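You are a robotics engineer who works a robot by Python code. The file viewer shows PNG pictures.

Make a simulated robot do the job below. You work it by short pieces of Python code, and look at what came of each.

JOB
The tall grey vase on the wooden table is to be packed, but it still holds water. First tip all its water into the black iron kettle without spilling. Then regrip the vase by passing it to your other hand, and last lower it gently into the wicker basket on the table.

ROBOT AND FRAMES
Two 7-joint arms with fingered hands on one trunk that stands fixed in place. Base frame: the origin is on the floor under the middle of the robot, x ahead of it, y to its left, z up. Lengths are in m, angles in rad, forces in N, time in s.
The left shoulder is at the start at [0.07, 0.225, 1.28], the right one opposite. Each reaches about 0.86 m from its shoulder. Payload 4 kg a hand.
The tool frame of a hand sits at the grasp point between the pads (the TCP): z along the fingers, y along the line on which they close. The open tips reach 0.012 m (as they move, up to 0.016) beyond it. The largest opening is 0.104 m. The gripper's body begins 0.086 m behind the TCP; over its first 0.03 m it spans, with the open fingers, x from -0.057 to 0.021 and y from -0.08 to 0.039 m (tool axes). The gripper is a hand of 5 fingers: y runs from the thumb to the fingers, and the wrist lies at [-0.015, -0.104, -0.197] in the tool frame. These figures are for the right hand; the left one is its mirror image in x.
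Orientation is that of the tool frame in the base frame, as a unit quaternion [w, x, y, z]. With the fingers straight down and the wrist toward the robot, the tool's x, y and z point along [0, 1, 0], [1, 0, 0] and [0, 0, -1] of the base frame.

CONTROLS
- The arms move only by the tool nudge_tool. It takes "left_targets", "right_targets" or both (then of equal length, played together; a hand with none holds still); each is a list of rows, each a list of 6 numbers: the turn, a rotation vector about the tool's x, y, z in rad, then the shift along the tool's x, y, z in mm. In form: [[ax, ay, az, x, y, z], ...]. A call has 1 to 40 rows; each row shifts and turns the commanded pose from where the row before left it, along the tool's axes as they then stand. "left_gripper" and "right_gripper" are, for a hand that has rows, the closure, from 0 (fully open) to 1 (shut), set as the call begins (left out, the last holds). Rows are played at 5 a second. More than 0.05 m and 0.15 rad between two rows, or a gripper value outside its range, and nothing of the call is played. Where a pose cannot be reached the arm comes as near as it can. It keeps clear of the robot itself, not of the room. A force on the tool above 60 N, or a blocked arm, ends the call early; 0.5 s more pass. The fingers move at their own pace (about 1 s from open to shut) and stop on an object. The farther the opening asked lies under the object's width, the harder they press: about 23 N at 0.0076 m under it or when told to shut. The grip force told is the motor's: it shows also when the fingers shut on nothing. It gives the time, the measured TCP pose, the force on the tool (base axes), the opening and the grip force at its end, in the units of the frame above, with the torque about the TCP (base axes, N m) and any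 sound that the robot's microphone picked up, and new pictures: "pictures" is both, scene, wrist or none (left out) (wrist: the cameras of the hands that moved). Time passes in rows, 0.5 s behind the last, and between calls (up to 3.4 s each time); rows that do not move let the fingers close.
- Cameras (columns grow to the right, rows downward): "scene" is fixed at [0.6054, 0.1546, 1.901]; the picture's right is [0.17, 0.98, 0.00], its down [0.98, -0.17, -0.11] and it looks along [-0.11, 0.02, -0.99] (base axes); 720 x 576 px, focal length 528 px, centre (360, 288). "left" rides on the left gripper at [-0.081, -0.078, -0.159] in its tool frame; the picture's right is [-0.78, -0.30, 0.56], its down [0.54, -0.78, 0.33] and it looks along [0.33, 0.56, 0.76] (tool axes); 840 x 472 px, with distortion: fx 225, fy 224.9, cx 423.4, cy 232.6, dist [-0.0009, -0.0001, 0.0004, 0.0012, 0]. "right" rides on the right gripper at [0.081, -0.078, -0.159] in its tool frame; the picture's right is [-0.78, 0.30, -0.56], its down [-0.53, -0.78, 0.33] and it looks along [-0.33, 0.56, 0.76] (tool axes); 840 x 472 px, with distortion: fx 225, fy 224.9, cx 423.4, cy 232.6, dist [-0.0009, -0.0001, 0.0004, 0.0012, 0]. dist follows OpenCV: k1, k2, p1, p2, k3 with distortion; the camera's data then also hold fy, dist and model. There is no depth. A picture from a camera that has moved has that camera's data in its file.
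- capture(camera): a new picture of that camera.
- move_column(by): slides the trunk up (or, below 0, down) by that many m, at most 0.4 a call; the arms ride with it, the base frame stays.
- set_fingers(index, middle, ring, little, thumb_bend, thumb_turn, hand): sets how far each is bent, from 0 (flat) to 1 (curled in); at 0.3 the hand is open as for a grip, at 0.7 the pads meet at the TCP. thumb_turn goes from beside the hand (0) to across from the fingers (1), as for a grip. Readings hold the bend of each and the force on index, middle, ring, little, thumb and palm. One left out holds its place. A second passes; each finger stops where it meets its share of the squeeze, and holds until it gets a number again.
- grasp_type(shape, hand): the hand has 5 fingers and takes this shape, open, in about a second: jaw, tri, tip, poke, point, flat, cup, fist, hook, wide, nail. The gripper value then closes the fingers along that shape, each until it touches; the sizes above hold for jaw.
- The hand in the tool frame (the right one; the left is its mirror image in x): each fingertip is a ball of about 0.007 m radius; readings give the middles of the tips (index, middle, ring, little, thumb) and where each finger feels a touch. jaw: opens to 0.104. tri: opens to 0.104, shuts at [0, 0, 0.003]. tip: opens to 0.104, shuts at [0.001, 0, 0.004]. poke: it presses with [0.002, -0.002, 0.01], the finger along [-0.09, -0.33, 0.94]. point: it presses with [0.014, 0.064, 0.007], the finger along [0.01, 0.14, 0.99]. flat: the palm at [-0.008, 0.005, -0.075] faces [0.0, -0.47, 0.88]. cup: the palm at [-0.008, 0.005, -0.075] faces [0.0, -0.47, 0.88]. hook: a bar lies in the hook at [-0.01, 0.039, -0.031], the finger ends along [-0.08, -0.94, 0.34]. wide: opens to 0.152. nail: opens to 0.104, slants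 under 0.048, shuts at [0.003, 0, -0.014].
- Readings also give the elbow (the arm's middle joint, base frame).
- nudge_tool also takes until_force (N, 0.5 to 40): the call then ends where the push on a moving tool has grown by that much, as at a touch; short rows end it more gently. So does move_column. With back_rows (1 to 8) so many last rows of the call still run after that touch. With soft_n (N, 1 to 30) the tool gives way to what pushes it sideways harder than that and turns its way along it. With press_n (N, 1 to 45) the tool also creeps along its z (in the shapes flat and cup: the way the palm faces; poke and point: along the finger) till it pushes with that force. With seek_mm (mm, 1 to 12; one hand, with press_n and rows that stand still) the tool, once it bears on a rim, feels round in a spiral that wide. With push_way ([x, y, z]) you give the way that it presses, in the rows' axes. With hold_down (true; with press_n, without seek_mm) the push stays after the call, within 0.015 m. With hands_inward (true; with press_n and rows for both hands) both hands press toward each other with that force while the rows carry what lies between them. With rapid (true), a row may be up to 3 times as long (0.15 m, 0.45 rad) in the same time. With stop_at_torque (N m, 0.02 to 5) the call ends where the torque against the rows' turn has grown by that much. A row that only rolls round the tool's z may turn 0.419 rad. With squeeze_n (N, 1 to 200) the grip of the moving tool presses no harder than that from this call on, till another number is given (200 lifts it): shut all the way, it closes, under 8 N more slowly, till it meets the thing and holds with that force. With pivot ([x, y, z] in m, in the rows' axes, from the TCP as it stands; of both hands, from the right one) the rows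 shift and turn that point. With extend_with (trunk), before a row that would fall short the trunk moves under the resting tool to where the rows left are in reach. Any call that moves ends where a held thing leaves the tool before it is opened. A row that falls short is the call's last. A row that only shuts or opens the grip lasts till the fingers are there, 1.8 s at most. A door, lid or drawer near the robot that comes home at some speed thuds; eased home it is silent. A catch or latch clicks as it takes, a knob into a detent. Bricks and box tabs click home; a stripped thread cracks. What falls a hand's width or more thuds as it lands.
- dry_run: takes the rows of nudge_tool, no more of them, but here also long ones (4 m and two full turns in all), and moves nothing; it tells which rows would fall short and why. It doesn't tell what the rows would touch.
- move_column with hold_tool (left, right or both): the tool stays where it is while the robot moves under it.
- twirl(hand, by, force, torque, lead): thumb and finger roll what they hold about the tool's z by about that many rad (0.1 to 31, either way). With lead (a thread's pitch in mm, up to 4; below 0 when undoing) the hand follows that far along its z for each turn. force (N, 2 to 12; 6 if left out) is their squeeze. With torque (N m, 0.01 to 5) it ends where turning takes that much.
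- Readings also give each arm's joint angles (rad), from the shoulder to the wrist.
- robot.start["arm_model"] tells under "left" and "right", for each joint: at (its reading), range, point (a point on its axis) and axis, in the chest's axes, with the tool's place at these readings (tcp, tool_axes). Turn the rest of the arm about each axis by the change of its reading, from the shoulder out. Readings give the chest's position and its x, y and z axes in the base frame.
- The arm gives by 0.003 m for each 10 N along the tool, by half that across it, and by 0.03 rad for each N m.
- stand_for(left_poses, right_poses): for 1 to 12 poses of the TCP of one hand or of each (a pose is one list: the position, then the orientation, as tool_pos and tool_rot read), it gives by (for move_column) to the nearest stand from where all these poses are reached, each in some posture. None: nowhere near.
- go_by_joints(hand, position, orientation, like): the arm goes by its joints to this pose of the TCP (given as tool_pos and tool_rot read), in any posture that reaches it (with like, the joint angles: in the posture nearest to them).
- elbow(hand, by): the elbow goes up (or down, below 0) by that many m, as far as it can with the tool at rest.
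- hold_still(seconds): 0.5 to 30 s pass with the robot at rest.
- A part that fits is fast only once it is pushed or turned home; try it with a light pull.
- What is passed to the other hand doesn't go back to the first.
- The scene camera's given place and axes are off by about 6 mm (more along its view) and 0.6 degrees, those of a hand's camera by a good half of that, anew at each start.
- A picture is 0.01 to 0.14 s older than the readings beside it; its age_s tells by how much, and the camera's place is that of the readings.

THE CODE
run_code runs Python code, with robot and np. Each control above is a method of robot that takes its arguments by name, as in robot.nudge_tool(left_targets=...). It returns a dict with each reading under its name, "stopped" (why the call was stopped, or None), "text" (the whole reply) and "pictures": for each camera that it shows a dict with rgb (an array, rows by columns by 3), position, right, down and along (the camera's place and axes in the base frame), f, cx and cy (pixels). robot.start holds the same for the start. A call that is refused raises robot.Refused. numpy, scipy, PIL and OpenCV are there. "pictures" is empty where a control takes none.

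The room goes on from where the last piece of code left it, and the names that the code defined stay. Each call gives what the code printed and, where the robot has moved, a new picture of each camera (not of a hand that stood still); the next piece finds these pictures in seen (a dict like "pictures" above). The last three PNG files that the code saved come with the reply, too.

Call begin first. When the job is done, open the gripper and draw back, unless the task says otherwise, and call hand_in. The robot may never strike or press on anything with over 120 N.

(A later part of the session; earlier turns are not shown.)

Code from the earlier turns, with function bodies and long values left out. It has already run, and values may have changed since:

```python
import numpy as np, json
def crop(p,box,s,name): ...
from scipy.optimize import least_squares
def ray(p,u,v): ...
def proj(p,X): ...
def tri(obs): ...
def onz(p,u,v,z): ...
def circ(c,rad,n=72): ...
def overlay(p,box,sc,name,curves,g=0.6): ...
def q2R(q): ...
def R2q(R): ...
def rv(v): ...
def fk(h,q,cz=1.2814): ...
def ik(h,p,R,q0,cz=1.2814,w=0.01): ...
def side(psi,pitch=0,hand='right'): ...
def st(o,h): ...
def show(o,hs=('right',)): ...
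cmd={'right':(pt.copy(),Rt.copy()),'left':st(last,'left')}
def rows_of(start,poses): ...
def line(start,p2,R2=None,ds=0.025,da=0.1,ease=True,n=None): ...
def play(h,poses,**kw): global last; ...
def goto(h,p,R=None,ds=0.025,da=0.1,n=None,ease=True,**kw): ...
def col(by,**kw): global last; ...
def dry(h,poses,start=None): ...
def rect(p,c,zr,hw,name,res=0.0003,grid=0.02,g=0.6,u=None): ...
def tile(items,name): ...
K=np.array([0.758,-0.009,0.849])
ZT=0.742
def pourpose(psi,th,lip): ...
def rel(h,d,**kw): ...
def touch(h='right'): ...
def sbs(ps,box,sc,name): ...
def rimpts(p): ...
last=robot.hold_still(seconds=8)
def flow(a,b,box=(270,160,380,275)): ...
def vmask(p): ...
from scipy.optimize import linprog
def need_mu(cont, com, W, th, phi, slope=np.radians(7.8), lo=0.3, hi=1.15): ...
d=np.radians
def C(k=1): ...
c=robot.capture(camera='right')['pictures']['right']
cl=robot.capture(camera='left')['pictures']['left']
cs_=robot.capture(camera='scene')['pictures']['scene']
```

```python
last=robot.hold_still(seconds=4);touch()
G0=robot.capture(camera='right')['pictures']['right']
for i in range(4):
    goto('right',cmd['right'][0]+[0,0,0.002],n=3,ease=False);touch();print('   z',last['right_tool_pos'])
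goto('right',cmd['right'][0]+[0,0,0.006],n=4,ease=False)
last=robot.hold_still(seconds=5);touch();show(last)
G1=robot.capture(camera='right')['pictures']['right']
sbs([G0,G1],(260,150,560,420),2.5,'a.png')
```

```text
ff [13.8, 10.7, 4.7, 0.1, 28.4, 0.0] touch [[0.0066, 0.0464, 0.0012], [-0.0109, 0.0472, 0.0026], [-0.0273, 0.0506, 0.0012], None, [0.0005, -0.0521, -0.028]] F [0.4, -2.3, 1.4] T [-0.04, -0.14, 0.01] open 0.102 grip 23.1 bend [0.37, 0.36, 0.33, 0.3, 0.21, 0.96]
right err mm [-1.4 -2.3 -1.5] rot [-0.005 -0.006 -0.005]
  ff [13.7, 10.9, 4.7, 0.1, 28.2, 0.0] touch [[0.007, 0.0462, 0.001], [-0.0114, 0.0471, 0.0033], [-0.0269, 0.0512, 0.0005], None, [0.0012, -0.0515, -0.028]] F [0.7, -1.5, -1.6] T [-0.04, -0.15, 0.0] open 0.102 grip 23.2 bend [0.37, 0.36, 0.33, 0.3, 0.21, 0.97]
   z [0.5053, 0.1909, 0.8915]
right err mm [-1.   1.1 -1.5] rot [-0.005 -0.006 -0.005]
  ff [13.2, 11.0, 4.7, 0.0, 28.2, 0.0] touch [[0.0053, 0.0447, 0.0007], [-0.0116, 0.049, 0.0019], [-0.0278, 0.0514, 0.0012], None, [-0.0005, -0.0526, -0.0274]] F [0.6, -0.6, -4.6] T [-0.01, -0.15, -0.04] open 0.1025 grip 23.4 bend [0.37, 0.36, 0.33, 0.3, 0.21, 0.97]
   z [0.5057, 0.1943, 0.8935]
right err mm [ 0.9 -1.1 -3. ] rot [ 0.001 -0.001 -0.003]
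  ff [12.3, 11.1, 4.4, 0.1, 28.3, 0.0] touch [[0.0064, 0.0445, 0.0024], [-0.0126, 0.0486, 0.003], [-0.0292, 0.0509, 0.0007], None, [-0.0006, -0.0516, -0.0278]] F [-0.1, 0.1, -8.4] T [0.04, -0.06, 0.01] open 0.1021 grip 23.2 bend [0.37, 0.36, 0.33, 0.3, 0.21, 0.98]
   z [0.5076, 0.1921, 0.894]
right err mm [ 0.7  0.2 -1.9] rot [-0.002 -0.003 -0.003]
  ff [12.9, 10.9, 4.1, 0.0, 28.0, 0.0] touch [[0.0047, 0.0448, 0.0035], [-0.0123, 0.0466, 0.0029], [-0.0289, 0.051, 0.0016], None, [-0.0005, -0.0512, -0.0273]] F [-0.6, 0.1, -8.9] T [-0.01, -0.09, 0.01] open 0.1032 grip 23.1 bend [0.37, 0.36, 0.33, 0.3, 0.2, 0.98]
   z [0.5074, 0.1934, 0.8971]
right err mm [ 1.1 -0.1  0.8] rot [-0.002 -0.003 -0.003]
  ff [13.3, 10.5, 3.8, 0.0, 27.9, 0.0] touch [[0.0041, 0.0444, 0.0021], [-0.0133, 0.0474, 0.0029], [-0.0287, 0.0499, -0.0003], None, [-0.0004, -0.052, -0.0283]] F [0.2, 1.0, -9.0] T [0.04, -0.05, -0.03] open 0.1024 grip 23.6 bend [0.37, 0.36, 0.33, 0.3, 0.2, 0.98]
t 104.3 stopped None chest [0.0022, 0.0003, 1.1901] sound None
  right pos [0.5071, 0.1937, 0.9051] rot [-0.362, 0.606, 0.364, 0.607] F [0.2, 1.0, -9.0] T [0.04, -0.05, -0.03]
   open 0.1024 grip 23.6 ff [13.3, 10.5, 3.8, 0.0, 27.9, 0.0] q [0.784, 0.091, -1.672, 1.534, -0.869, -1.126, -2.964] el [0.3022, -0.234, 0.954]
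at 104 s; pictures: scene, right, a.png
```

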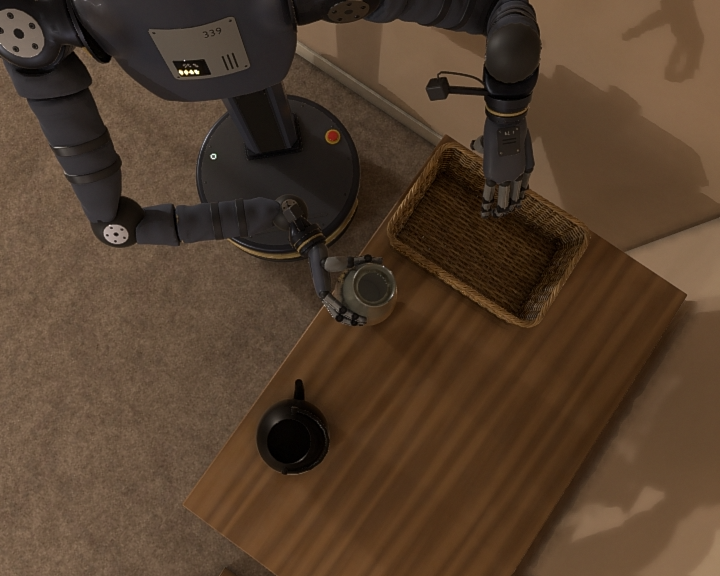

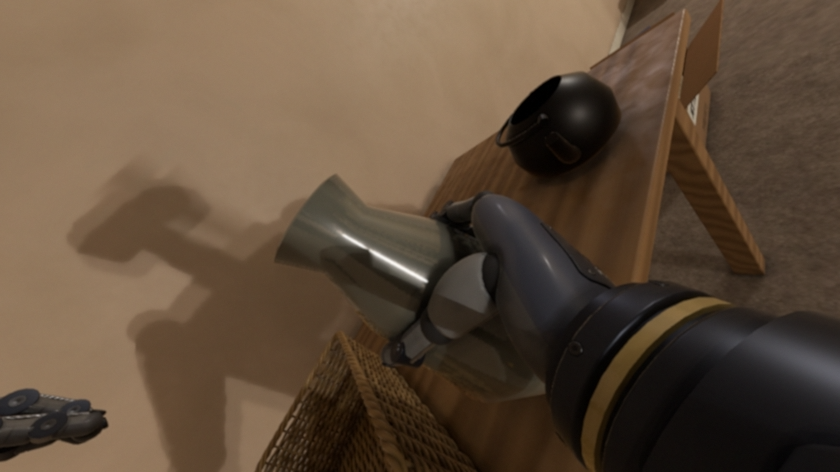

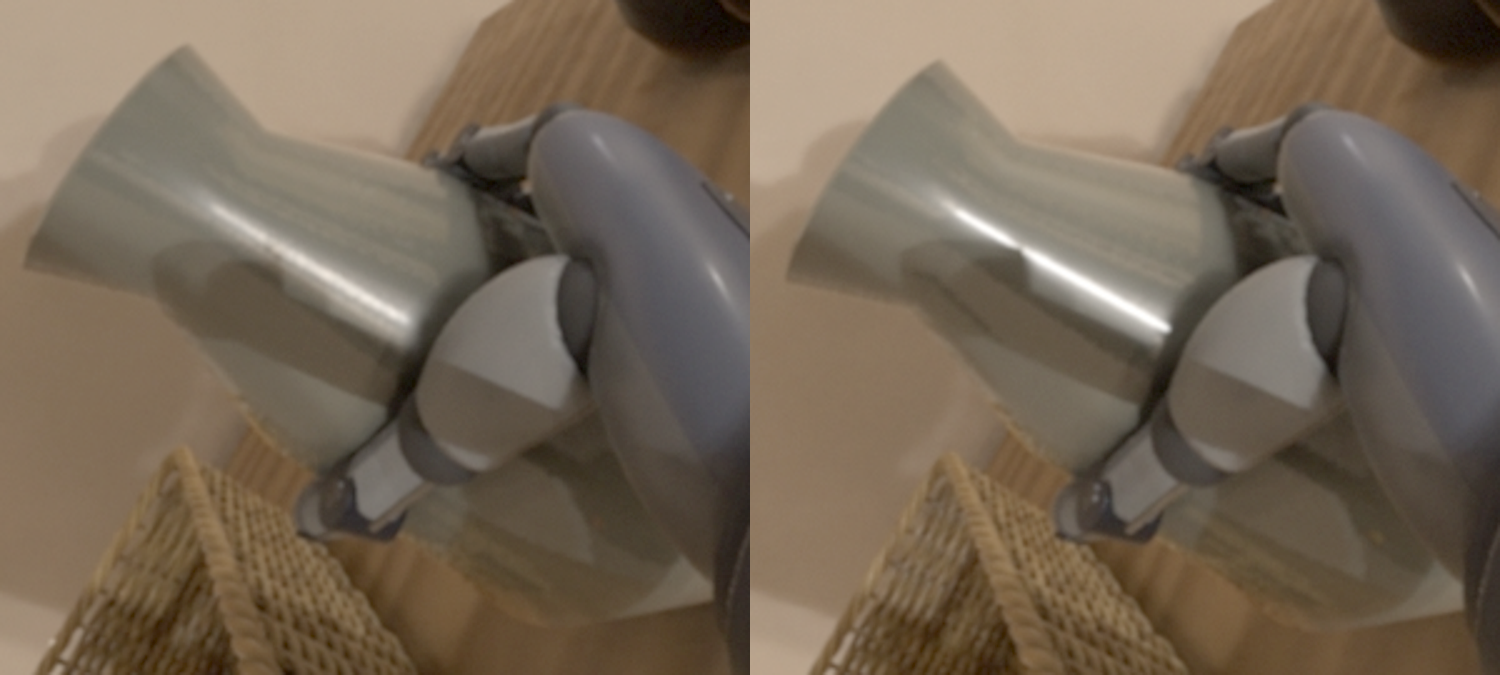

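```python
goto('right',cmd['right'][0]+[0,0,-0.006],n=4,ease=False);touch();print(last['right_tool_pos'])
last=robot.set_fingers(little=0.45,hand='right');touch()
last=robot.hold_still(seconds=2);touch();print(last['right_fingertips'])
G2=robot.capture(camera='right')['pictures']['right']
sbs([G1,G2],(260,150,560,420),2.5,'a.png')
```

```text
right err mm [-0.5 -0.4 -1.9] rot [-0.002 -0.003 -0.003]
  ff [12.4, 10.9, 4.6, 0.0, 27.9, 0.0] touch [[0.005, 0.0452, 0.0035], [-0.0132, 0.0473, 0.0031], [-0.0284, 0.0491, 0.0007], None, [-0.0008, -0.0521, -0.0275]] F [0.2, -0.2, -9.2] T [0.0, -0.08, 0.02] open 0.103 grip 23.1 bend [0.37, 0.36, 0.33, 0.3, 0.2, 0.98]
[0.5062, 0.1928, 0.8971]
  ff [11.7, 10.6, 2.9, 5.8, 29.8, 0.0] touch [[0.0043, 0.0455, 0.0026], [-0.0126, 0.0466, 0.0043], [-0.0291, 0.0494, 0.0018], [-0.0474, 0.0468, -0.0246], [0.0002, -0.0527, -0.0268]] F [0.0, -0.6, -8.9] T [-0.06, -0.07, -0.02] open 0.0999 grip 30.4 bend [0.37, 0.36, 0.34, 0.32, 0.21, 0.97]
  ff [12.1, 11.3, 2.9, 6.6, 32.0, 0.0] touch [[0.0045, 0.0449, 0.0027], [-0.0122, 0.0467, 0.0041], [-0.0292, 0.0485, 0.0025], [-0.049, 0.043, -0.03], [0.0001, -0.0531, -0.027]] F [-0.5, 0.4, -8.9] T [0.0, -0.08, -0.02] open 0.0998 grip 32.9 bend [0.37, 0.36, 0.34, 0.31, 0.38, 0.97]
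[[0.0049, 0.0488, 0.0054], [-0.0126, 0.0497, 0.0043], [-0.0294, 0.0535, 0.001], [-0.0481, 0.0541, -0.0182], [0.0004, -0.0652, -0.0012]]
at 108 s; pictures: scene, right, a.png
```

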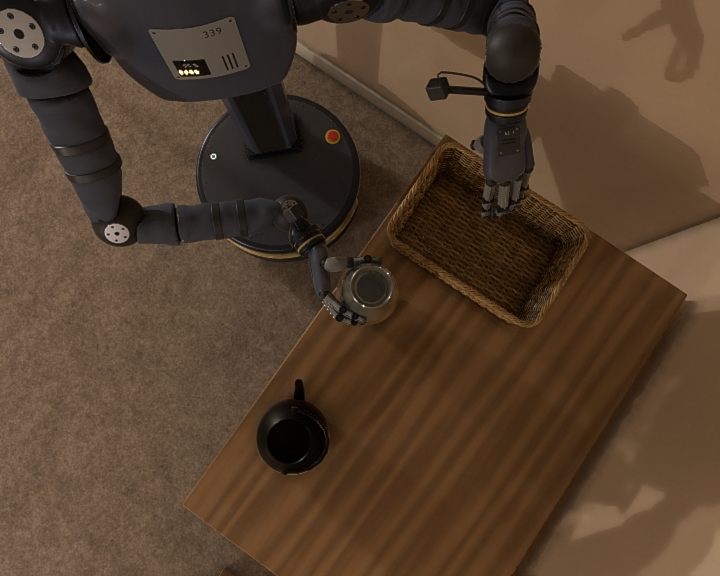

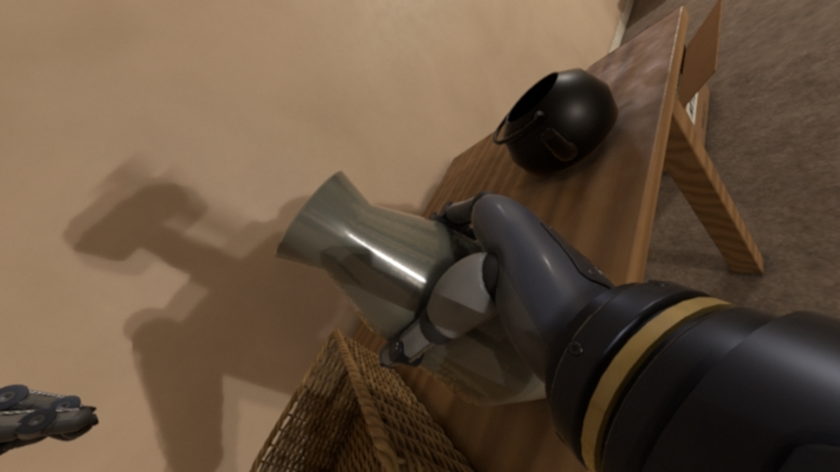

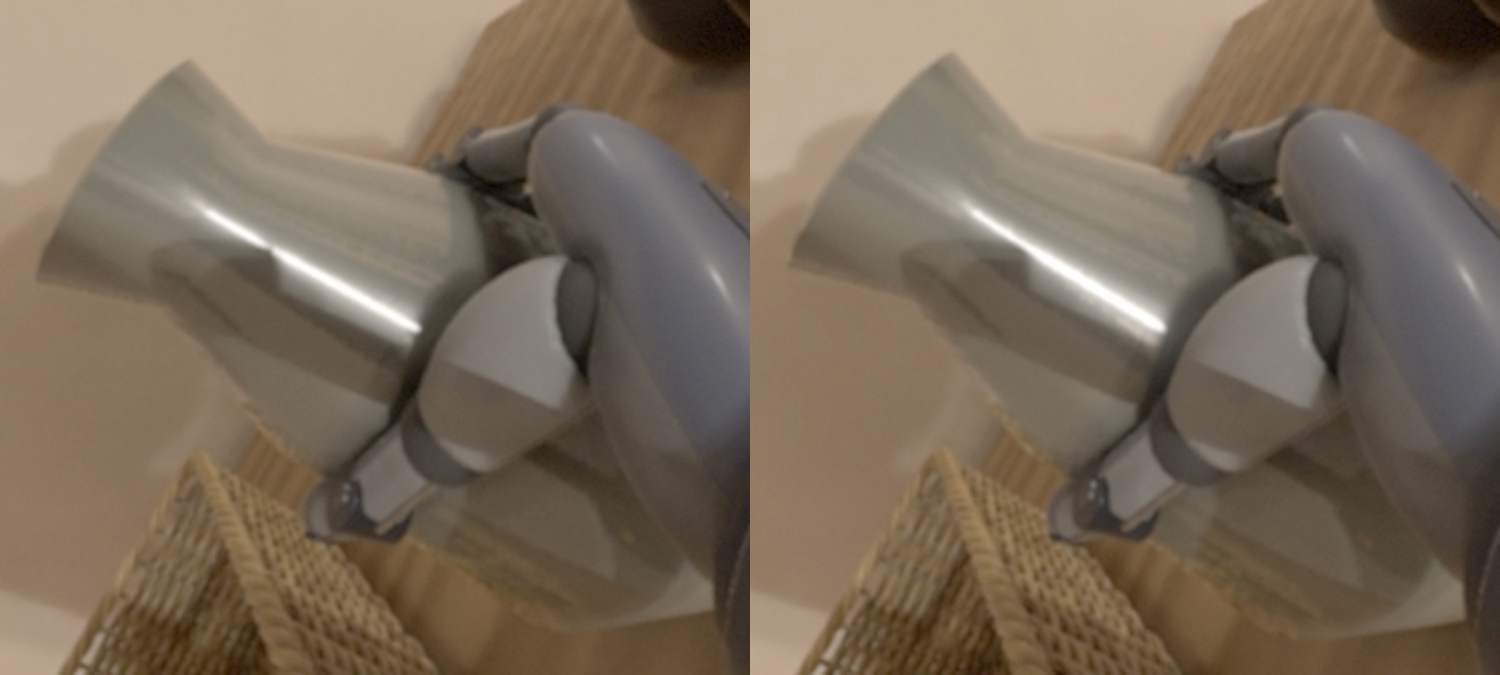

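```python
last=robot.hold_still(seconds=8);touch()
G3=robot.capture(camera='right')['pictures']['right'];L3=robot.capture(camera='left')['pictures']['left'];S3=robot.capture(camera='scene')['pictures']['scene']
PH=np.array([0,0.07,0.168,0.22,0.25]);PR=np.array([0.040,0.063,0.0495,0.029,0.0365])
def vcirc(rim,ax):
    ax=ax/np.linalg.norm(ax);a=np.cross(ax,[0.3,0.5,0.1]);a/=np.linalg.norm(a);b=np.cross(ax,a)
    t=np.linspace(0,2*np.pi,73)[:,None]
    return [rim+ax*(h-0.25)+r*(np.cos(t)*a+np.sin(t)*b) for h,r in zip(PH,PR)]
def sdist(p,u,v,rim,ax):
    o,dd=ray(p,u,v);t0=(rim-0.12*ax-o)@dd
    X=o+dd*np.linspace(t0-0.2,t0+0.2,1600)[:,None]-rim
    h=X@ax;rad=np.linalg.norm(X-h[:,None]*ax,axis=1);h=h+0.25
    return np.min(np.maximum(np.maximum(rad-np.interp(h,PH,PR),h-0.25),-h))
def fitvase(sil,ctr,o,rimT0,axT0,h='right'):
    p,R=st(o,h)
    def un(x):
        ax=np.array([np.sign(axT0[0]),x[3],x[4]]);ax/=np.linalg.norm(ax);return x[:3],ax
    def f(x):
        rT,aT=un(x);rim=p+R@rT;ax=R@aT
        e=[sdist(c,u,v,rim,ax) for c,u,v in sil]
        for c,u,v,w in ctr:
            oo,dd=ray(c,u,v);q=rim-oo;e+=list(w*(q-dd*(q@dd)))
        return np.array(e)*1000
    s=least_squares(f,np.r_[rimT0,axT0[1:]],diff_step=None,x_scale=0.01,method='lm')
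    print('res',s.fun.round(1));return un(s.x)
sil=[(G3,*q) for q in [(340,171.2),(276.8,254.8),(370.8,204.8),(324.8,267.2),(488,404.8),(380,338.8),(302,208),(400,210.5),(425,216),(300,260),(355,187),(540,399)]]
rimT,axT=fitvase(sil,[],last,np.array([0.098,-0.007,-0.003]),np.array([1,0.001,0.001]))
print(rimT,axT,'axis at x=0',rimT-axT*rimT[0]/axT[0])
def vnow(o,h='right'):
    p,R=st(o,h);return p+R@rimT,R@axT
cs_cur=vcirc(*vnow(last))
tile([(G3,(260,150,560,420),3)],'a.png')
tile([(L3,(510,0,680,220),4),(S3,(320,240,420,340),7)],'b.png')
sbs([G2,G3],(260,150,560,420),2.5,'c.png')
```

```text
ff [12.2, 11.3, 2.8, 6.7, 31.9, 0.1] touch [[0.0045, 0.0451, 0.0024], [-0.0127, 0.0464, 0.0038], [-0.0291, 0.0488, 0.0026], [-0.049, 0.0422, -0.0304], [0.0006, -0.0532, -0.0278]] F [0.2, -1.4, -8.9] T [-0.04, -0.1, 0.0] open 0.0998 grip 31.8 bend [0.37, 0.36, 0.34, 0.31, 0.38, 0.97]
res [-0.7 -0.  -1.1 -0.9  0.6  1.7 -0.3  0.4  1.2 -0.9 -0.5 -0.6]
[ 0.0989 -0.0013  0.0036] [0.9984 0.0463 0.031 ] axis at x=0 [ 0.     -0.0059  0.0005]
at 116 s; pictures: scene, a.png, b.png, c.png
```

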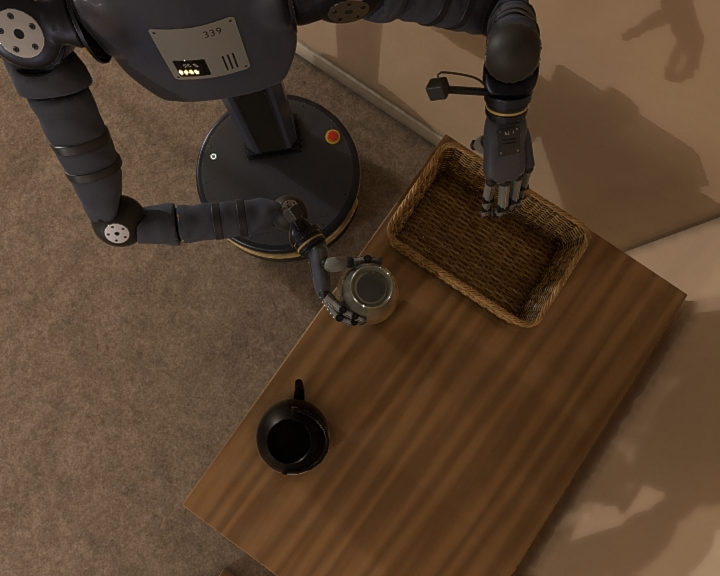

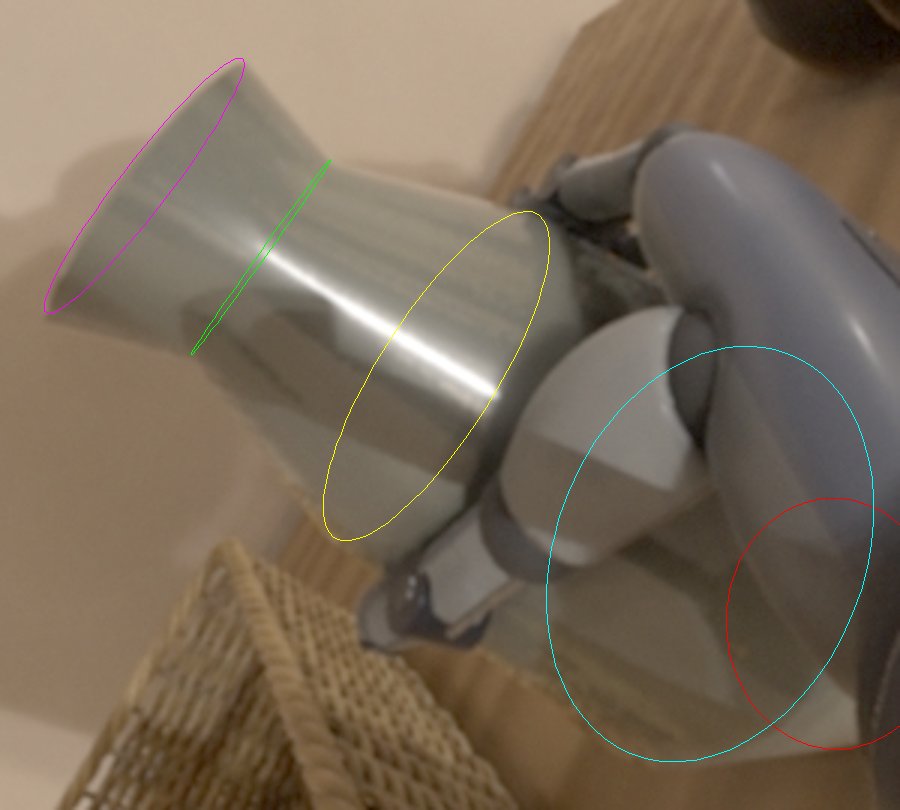

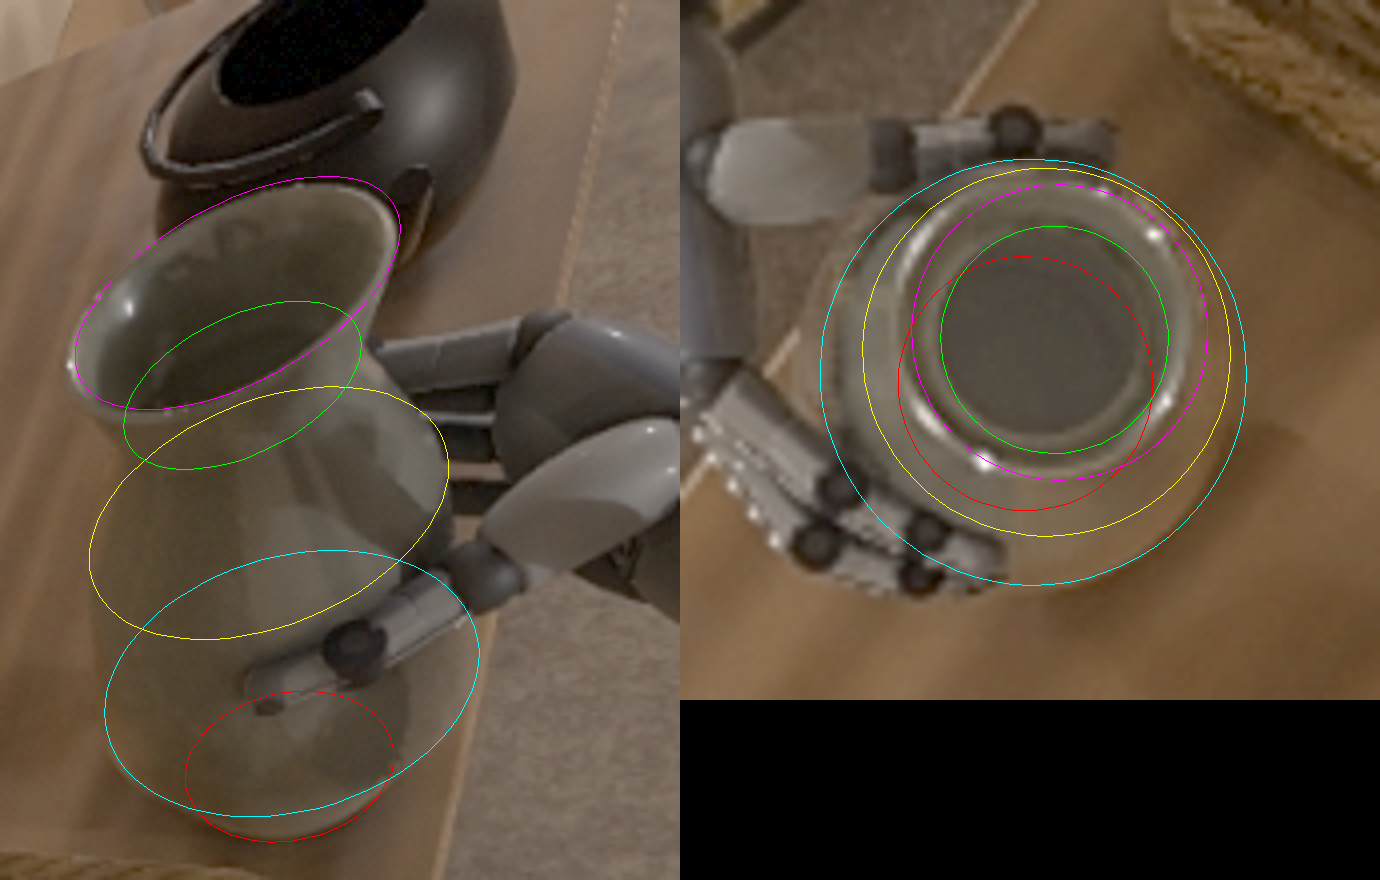

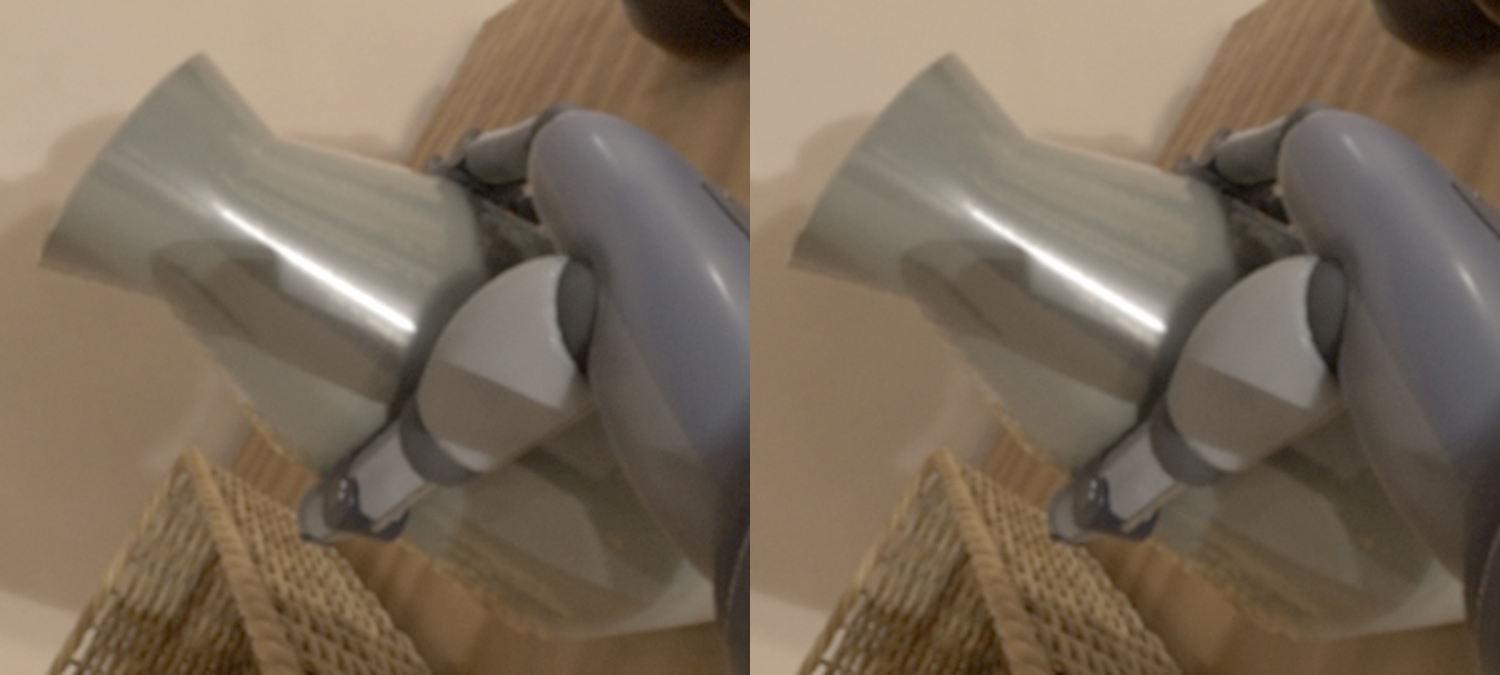

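```python
Cn=[(0.0,d(180+30),0.052,32),(0.0045,d(4),0.0515,12.2),(-0.0127,d(5),0.054,11.3),(-0.029,d(4),0.056,3),(-0.049,d(-29),0.058,6.7)]
for com in [-0.065,-0.045]:
    for phi in [0,-10,-20,-30]:
        print(com,phi,[round(need_mu(Cn,com,8.9 if th<100 else 7,d(th),d(phi),lo=0.5,hi=1.2),2) for th in [0,20,40,60,80,100,120,135]])
PHI=d(-18)
def Tframe():
    dd=np.array([0,np.cos(PHI),np.sin(PHI)]);dd-=axT*(dd@axT);dd/=np.linalg.norm(dd)
    return np.stack([axT,dd,np.cross(axT,dd)],1)
def Rpour(th,beta):
    th=d(th);b=np.array([np.cos(d(beta)),np.sin(d(beta)),0]);Z=np.array([0,0,1.])
    a=np.cos(th)*Z+np.sin(th)*b;e=np.cos(th)*b-np.sin(th)*Z
    return np.stack([a,e,np.cross(a,e)],1)@Tframe().T
def lipTf():return rimT+0.0355*Tframe()[:,1]
def poselip(lip,th,beta):
    R=Rpour(th,beta);return np.array(lip)-R@lipTf(),R
def vcloud():
    T=Tframe();t=np.linspace(0,2*np.pi,36,endpoint=False)[:,None];o=[]
    for h in np.r_[np.linspace(0,0.25,26),PH]:
        o.append(rimT+axT*(h-0.25)+np.interp(h,PH,PR)*(np.cos(t)*T[:,1]+np.sin(t)*T[:,2]))
    return np.concatenate(o)
hc=[[x,y,z] for x in np.linspace(-0.058,0.018,6) for y,z in [(0.06,0.012),(0.07,-0.005),(0.072,-0.025),(0.062,-0.05),(0.04,-0.08),(0.01,-0.11),(-0.02,-0.14)]]
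hc+=[[x,y,z] for x in(-0.012,0.012) for y,z in[(-0.074,0.008),(-0.066,-0.03),(-0.05,-0.07)]]
hc=np.array(hc)
Bc=np.array([0.4235,0.447]);Bu=np.array([0.69,0.724]);Bv=np.array([-0.724,0.69])
def clear(X):
    tz=X[:,2]-ZT
    ed=(0.595-X[:,0]-X[:,1])/1.414
    tab=np.where(ed>0,np.hypot(ed,np.maximum(tz,0)),tz)
    rr=np.hypot(X[:,0]-K[0],X[:,1]-K[1])
    ket=np.minimum(np.hypot(np.maximum(rr-0.045,0),np.maximum(X[:,2]-0.85,0)),np.hypot(np.maximum(rr-0.082,0),np.maximum(X[:,2]-0.846,0)))
    sp=np.hypot(np.maximum(np.hypot(X[:,0]-0.662,X[:,1]-0.017)-0.018,0),np.maximum(X[:,2]-0.84,0))
    q=X[:,:2]-Bc
    bas=np.sqrt(np.maximum(abs(q@Bu)-0.175,0)**2+np.maximum(abs(q@Bv)-0.125,0)**2+np.maximum(X[:,2]-0.868,0)**2)
    return np.array([tab.min(),min(ket.min(),sp.min()),bas.min()])
def chk(poses,verbose=False):
    Vc=np.r_[vcloud(),hc];m=np.array([clear(p+Vc@R.T) for p,R in poses])
    if verbose:print(m)
    return m.min(0)
BETA=-75
def lipat(th,off=0.013):
    L=np.interp(th,[45,60,75,90,105,135],[0.96,0.932,0.912,0.892,0.877,0.872])
    return np.r_[K[:2]-off*np.array([np.cos(d(BETA)),np.sin(d(BETA))]),L]
W1=(cmd['right'][0]+[0.005,-0.005,0.02],cmd['right'][1])
W2=(np.array([0.56,0.165,0.925]),Rpour(25,-52))
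W3=(np.array([0.65,0.13,0.93]),Rpour(45,-66))
plan=[W1,W2,W3]+[poselip(lipat(t),t,BETA) for t in range(55,141,5)]
for w,t in zip(plan,[0,25,45]+list(range(55,141,5))):print(t,w[0],chk([w]))
q=np.array(last['right_joint angles'])
for w in plan[::2]:
    q,e=ik('right',*w,q,1.19);print(q.round(2),round(e,3))
o=dry('right',plan)
```

```text
-0.065 0 [0.46, 0.42, 0.37, 0.36, 0.35, 0.3, 0.28, 0.33]
-0.065 -10 [0.46, 0.43, 0.38, 0.34, 0.32, 0.28, 0.25, 0.25]
-0.065 -20 [0.46, 0.44, 0.41, 0.37, 0.33, 0.28, 0.25, 0.23]
-0.065 -30 [0.46, 0.45, 0.43, 0.4, 0.37, 0.31, 0.26, 0.23]
-0.045 0 [0.46, 0.42, 0.37, 0.33, 0.32, 0.28, 0.33, 0.39]
-0.045 -10 [0.46, 0.42, 0.38, 0.33, 0.29, 0.25, 0.25, 0.31]
-0.045 -20 [0.46, 0.43, 0.39, 0.34, 0.29, 0.25, 0.23, 0.24]
-0.045 -30 [0.46, 0.44, 0.4, 0.36, 0.31, 0.27, 0.23, 0.21]
0 [0.5117 0.1882 0.919 ] [0.024  0.1353 0.0458]
25 [0.56  0.165 0.925] [0.0315 0.106  0.0635]
45 [0.65 0.13 0.93] [0.0568 0.0521 0.1243]
55 [0.7306 0.0986 0.9091] [0.0523 0.     0.1999]
60 [0.7299 0.1009 0.9084] [0.0611 0.     0.1938]
65 [0.7295 0.1025 0.9106] [0.0736 0.     0.1892]
70 [0.7293 0.1034 0.9128] [0.0785 0.0029 0.1865]
75 [0.7292 0.1035 0.9152] [0.0834 0.0015 0.1857]
80 [0.7294 0.1029 0.9175] [0.0889 0.0007 0.1866]
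85 [0.7298 0.1015 0.9197] [0.095  0.005  0.1891]
90 [0.7304 0.0993 0.9218] [0.1016 0.0093 0.1932]
95 [0.7311 0.0965 0.9253] [0.1062 0.0131 0.1993]
100 [0.7321 0.0929 0.9285] [0.1085 0.0166 0.2071]
105 [0.7332 0.0886 0.9313] [0.111  0.0197 0.2169]
110 [0.7345 0.0837 0.9379] [0.1179 0.0245 0.2302]
115 [0.736  0.0782 0.9441] [0.1249 0.0244 0.2395]
120 [0.7376 0.0722 0.9497] [0.1316 0.0236 0.2489]
125 [0.7394 0.0656 0.9547] [0.1308 0.0228 0.2592]
130 [0.7413 0.0585 0.9591] [0.1301 0.0221 0.2702]
135 [0.7433 0.051  0.9629] [0.1293 0.0213 0.2817]
140 [0.7454 0.0432 0.9668] [0.1294 0.0214 0.2939]
[ 0.81  0.11 -1.66  1.57 -0.84 -1.12 -2.99] 0.0
[ 0.76 -0.02 -1.28  1.28 -0.63 -1.05 -2.52] 0.0
[ 0.84 -0.16 -1.16  0.88 -0.64 -0.88 -2.21] 0.0
[ 0.82 -0.16 -1.11  0.92 -0.59 -0.84 -2.14] 0.0
[ 0.81 -0.15 -1.05  0.97 -0.53 -0.8  -2.08] 0.0
[ 0.79 -0.13 -1.    1.02 -0.47 -0.76 -2.02] 0.0
[ 0.77 -0.11 -0.94  1.07 -0.4  -0.71 -1.97] 0.0
[ 0.75 -0.08 -0.88  1.13 -0.3  -0.67 -1.93] 0.0
[ 0.75 -0.05 -0.83  1.19 -0.19 -0.64 -1.9 ] 0.0
[ 0.74 -0.01 -0.78  1.24 -0.07 -0.59 -1.86] 0.0
[ 0.73  0.02 -0.74  1.27  0.05 -0.54 -1.82] 0.0
every row is in reach
right fingertips at the last pose, as now bent (base frame): [[0.756, 0.077, 0.933], [0.754, 0.089, 0.945], [0.748, 0.102, 0.955], [0.727, 0.116, 0.964], [0.736, -0.007, 1.01]]
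at 116 s; pictures: scene
```

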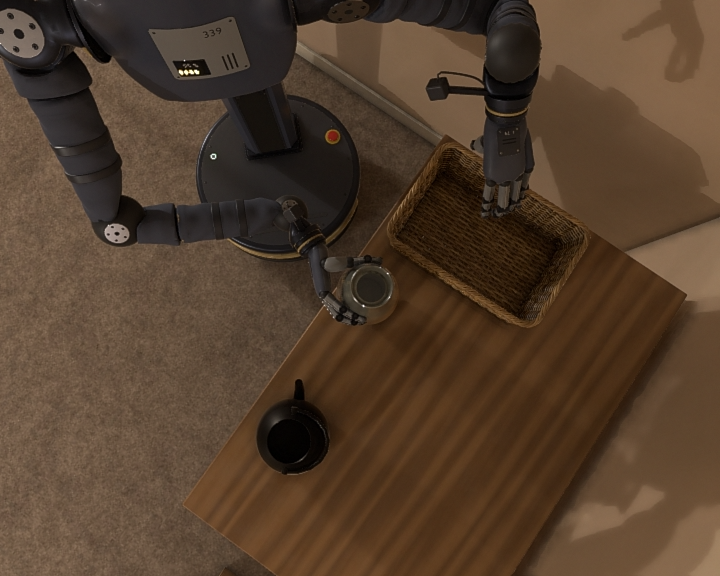

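```python
PHI=d(-15)
for BETA in [-65,-75,-85]:
    out=[]
    for th in [55,65,75,80,85,90,100,110,120,135]:
        for L in np.arange(0.868,1.0,0.002):
            w=poselip(np.r_[lipat(th)[:2],L],th,BETA)
            if chk([w])[1]>0.012:break
        out.append(round(L,3))
    print(BETA,out)
# water capacity against tilt
g=np.mgrid[0.006:0.25:0.002,-0.062:0.062:0.002,-0.062:0.062:0.002].reshape(3,-1).T
g=g[np.hypot(g[:,1],g[:,2])<np.interp(g[:,0],PH,PR)-0.004]
print('vol',len(g)*8e-6)
for th in [50,60,65,70,75,80,85,90,95,100,105,110,115]:
    up=np.array([np.cos(d(th)),-np.sin(d(th)),0]);z=g@up
    lev=max(np.array([0.25,0.0325,0])@up,np.array([0.22,0.025,0])@up)
    ins=(z<lev)&((g[:,0]<0.22)|(th<76))
    print(th,round(ins.sum()*8e-6,3),round(min((z<np.array([0.25,0.0325,0])@up).sum(),1e9)*8e-6,3))
```

```text
-65 [np.float64(0.968), np.float64(0.942), np.float64(0.924), np.float64(0.918), np.float64(0.91), np.float64(0.9), np.float64(0.868), np.float64(0.868), np.float64(0.868), np.float64(0.868)]
-75 [np.float64(0.968), np.float64(0.942), np.float64(0.924), np.float64(0.918), np.float64(0.91), np.float64(0.9), np.float64(0.868), np.float64(0.868), np.float64(0.868), np.float64(0.868)]
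-85 [np.float64(0.968), np.float64(0.942), np.float64(0.924), np.float64(0.918), np.float64(0.91), np.float64(0.9), np.float64(0.868), np.float64(0.868), np.float64(0.868), np.float64(0.868)]
vol 1.612992
50 1.497 1.497
60 1.385 1.385
65 1.272 1.272
70 1.105 1.105
75 0.885 0.885
80 0.675 0.632
85 0.475 0.387
90 0.291 0.168
95 0.141 0.038
100 0.048 0.0
105 0.008 0.0
110 0.001 0.0
115 0.0 0.0
at 116 s; pictures: none, as the robot has not moved
```

```python
BETA=-70
def lipat(th,off=0.013):
    L=np.interp(th,[45,55,65,75,80,85,90,95,100,110,135],[0.99,0.968,0.942,0.924,0.918,0.91,0.90,0.889,0.879,0.873,0.872])
    return np.r_[K[:2]-off*np.array([np.cos(d(BETA)),np.sin(d(BETA))]),L]
W1=(cmd['right'][0]+[0.008,-0.005,0.018],Rpour(8,-44))
W2=(np.array([0.56,0.165,0.925]),Rpour(25,-52))
ps=line(cmd['right'],*W1,ds=0.003,da=0.015);print(chk(ps),len(ps));play('right',ps);touch()
ps=line(cmd['right'],*W2,ds=0.004,da=0.02);print(chk(ps),len(ps));play('right',ps);touch();show(last)
G4=robot.capture(camera='right')['pictures']['right']
cs_cur=vcirc(*vnow(last))
tile([(G4,(240,130,560,420),3)],'a.png')
```

```text
[0.0044 0.1387 0.0387] 12
right err mm [ 0.5 -0.8 -0.5] rot [-0.007 -0.002 -0.001]
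  ff [12.2, 11.5, 3.1, 7.1, 31.4, 0.0] touch [[0.0048, 0.0443, 0.0027], [-0.012, 0.046, 0.0037], [-0.0281, 0.0482, 0.0019], [-0.049, 0.0435, -0.03], [-0.0012, -0.0532, -0.026]] F [-0.5, 0.5, -9.6] T [0.0, -0.13, 0.02] open 0.0998 grip 32.9 bend [0.37, 0.36, 0.34, 0.31, 0.38, 0.97]
[0.0205 0.1059 0.0403] 25
right err mm [-0.5  0.4 -1. ] rot [-0.004  0.002  0.007]
  ff [12.3, 11.9, 3.4, 8.2, 30.8, 0.0] touch [[0.0052, 0.0451, 0.0031], [-0.012, 0.0455, 0.0043], [-0.0285, 0.0486, 0.0021], [-0.049, 0.0434, -0.0299], [0.0004, -0.0524, -0.0268]] F [0.1, 0.4, -9.1] T [-0.23, -0.14, 0.03] open 0.0998 grip 33.9 bend [0.37, 0.36, 0.34, 0.31, 0.38, 0.97]
t 124.4 stopped None chest [0.0023, 0.0003, 1.1901] sound None
  right pos [0.5595, 0.1654, 0.924] rot [-0.448, 0.636, 0.169, 0.605] F [0.1, 0.4, -9.1] T [-0.23, -0.14, 0.03]
   open 0.0998 grip 33.9 ff [12.3, 11.9, 3.4, 8.2, 30.8, 0.0] q [0.742, 0.077, -1.482, 1.524, -0.716, -1.124, -2.775] el [0.2953, -0.2285, 0.9472]
at 124 s; pictures: scene, right, a.png
```

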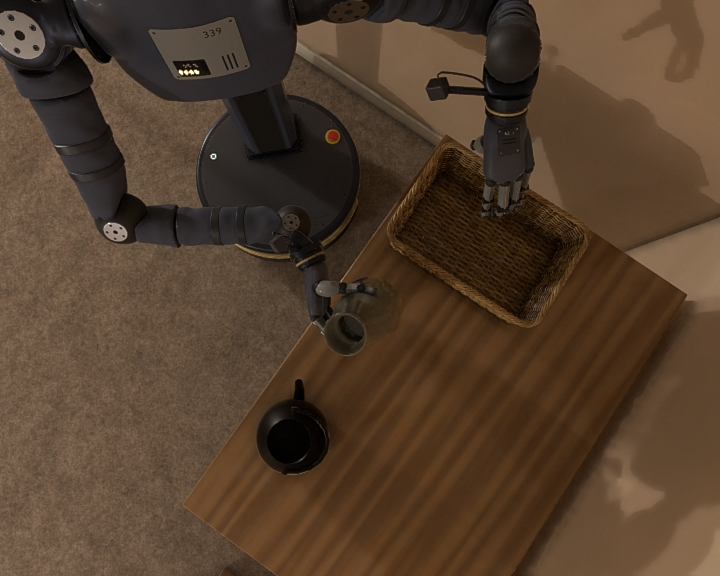

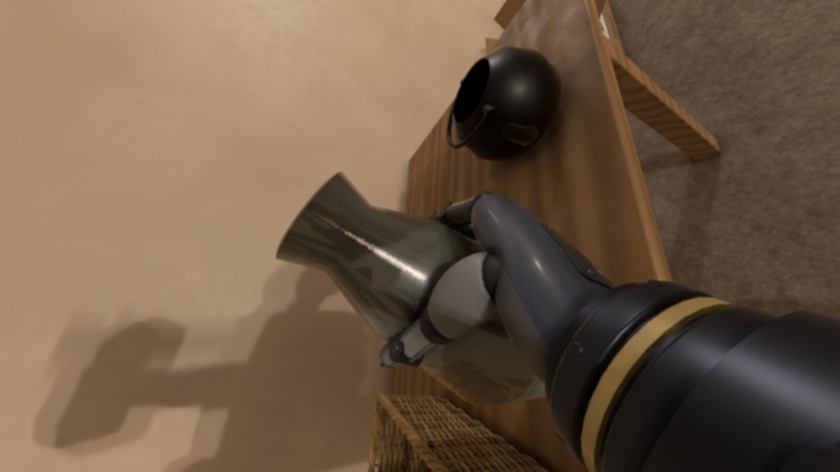

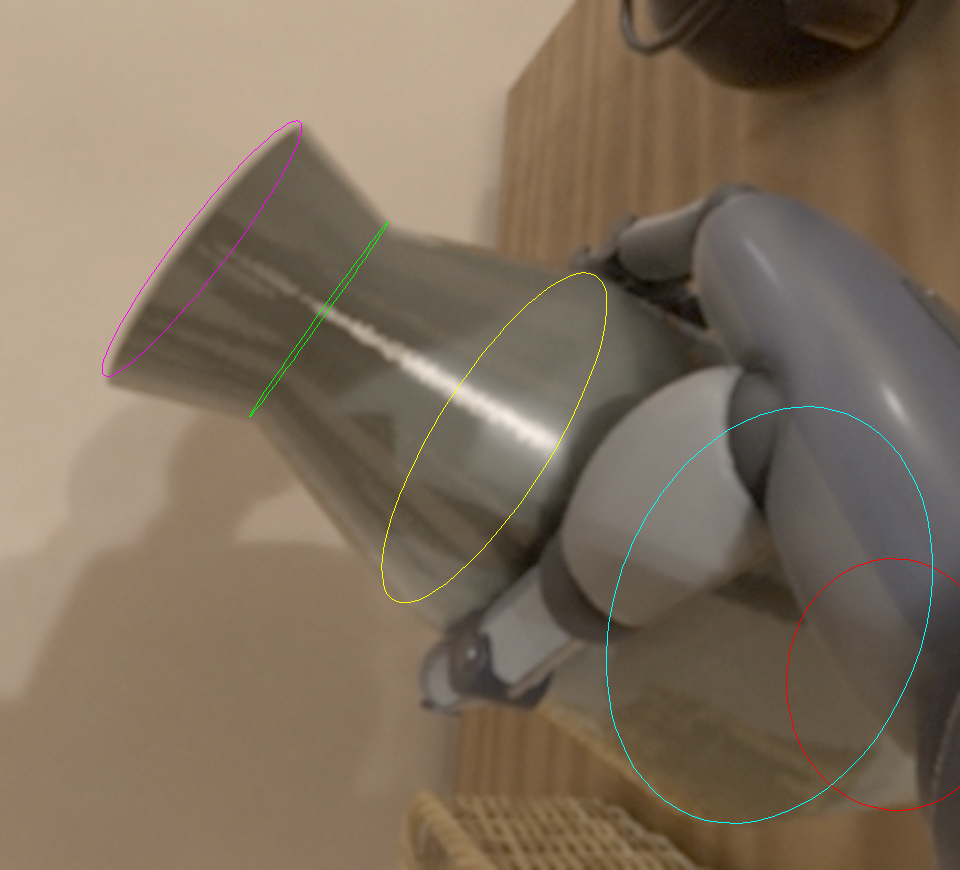

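```python
W3=(np.array([0.65,0.135,0.945]),Rpour(42,-63))
W4=poselip(lipat(55),55,BETA)
ps=line(cmd['right'],*W3,ds=0.005,da=0.025);print(chk(ps),len(ps));play('right',ps);touch()
ps=line(cmd['right'],*W4,ds=0.005,da=0.025);print(chk(ps),len(ps));play('right',ps)
last=robot.hold_still(seconds=3);touch();show(last)
def look(extra=[]):
    global cs_cur,Gc,Sc,Lc
    Gc=robot.capture(camera='right')['pictures']['right'];Sc=robot.capture(camera='scene')['pictures']['scene'];Lc=robot.capture(camera='left')['pictures']['left']
    p,R=st(last,'right');lip=p+R@lipTf()
    print('lip',lip,'rel K',lip-K,'tilt',np.degrees(np.arccos((R@axT)[2])))
    vc=vcirc(*vnow(last))
    cs_cur=[circ(K,0.039),vc[4],np.array([lip,np.r_[lip[:2],K[2]]]),vc[3]]
    tile([(Gc,(220,40,560,420),2.6)],'a.png')
    tile([(Sc,(230,330,400,490),4.5),(Lc,(470,0,680,150),3.5)],'b.png')
look()
```

```text
[0.0316 0.0644 0.0637] 30
right err mm [-0.2  0.4  0.4] rot [-0.002 -0.     0.   ]
  ff [12.0, 12.3, 3.7, 9.1, 29.7, 0.1] touch [[0.0053, 0.0459, 0.0027], [-0.0119, 0.0467, 0.0042], [-0.0283, 0.048, 0.0026], [-0.0476, 0.044, -0.0303], [0.0007, -0.0518, -0.0268]] F [-0.6, 0.2, -8.4] T [-0.38, -0.23, 0.01] open 0.0997 grip 33.8 bend [0.37, 0.36, 0.34, 0.31, 0.38, 0.97]
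[0.0678 0.0134 0.1238] 25
right err mm [-0.3 -1.3  0.8] rot [-0.004  0.003  0.005]
  ff [12.2, 12.5, 4.0, 9.2, 29.0, 0.0] touch [[0.005, 0.0459, 0.0027], [-0.012, 0.0465, 0.004], [-0.0291, 0.049, 0.0011], [-0.0478, 0.044, -0.03], [0.0001, -0.0517, -0.0263]] F [-0.1, -0.5, -9.3] T [-0.46, -0.16, 0.0] open 0.0997 grip 33.0 bend [0.37, 0.36, 0.34, 0.31, 0.38, 0.97]
t 138.9 stopped None chest [0.0014, 0.0007, 1.1911] sound None
  right pos [0.7206, 0.0943, 0.9363] rot [-0.499, 0.608, -0.129, 0.603] F [-0.1, -0.5, -9.3] T [-0.46, -0.16, 0.0]
   open 0.0997 grip 33.0 ff [12.2, 12.5, 4.0, 9.2, 29.0, 0.0] q [0.941, -0.026, -1.332, 1.098, -0.391, -0.993, -2.334] el [0.3384, -0.1989, 0.9993]
lip [0.7537 0.0022 0.9689] rel K [-0.0043  0.0112  0.1199] tilt 54.83976017483666
at 139 s; pictures: scene, right, a.png, b.png
```

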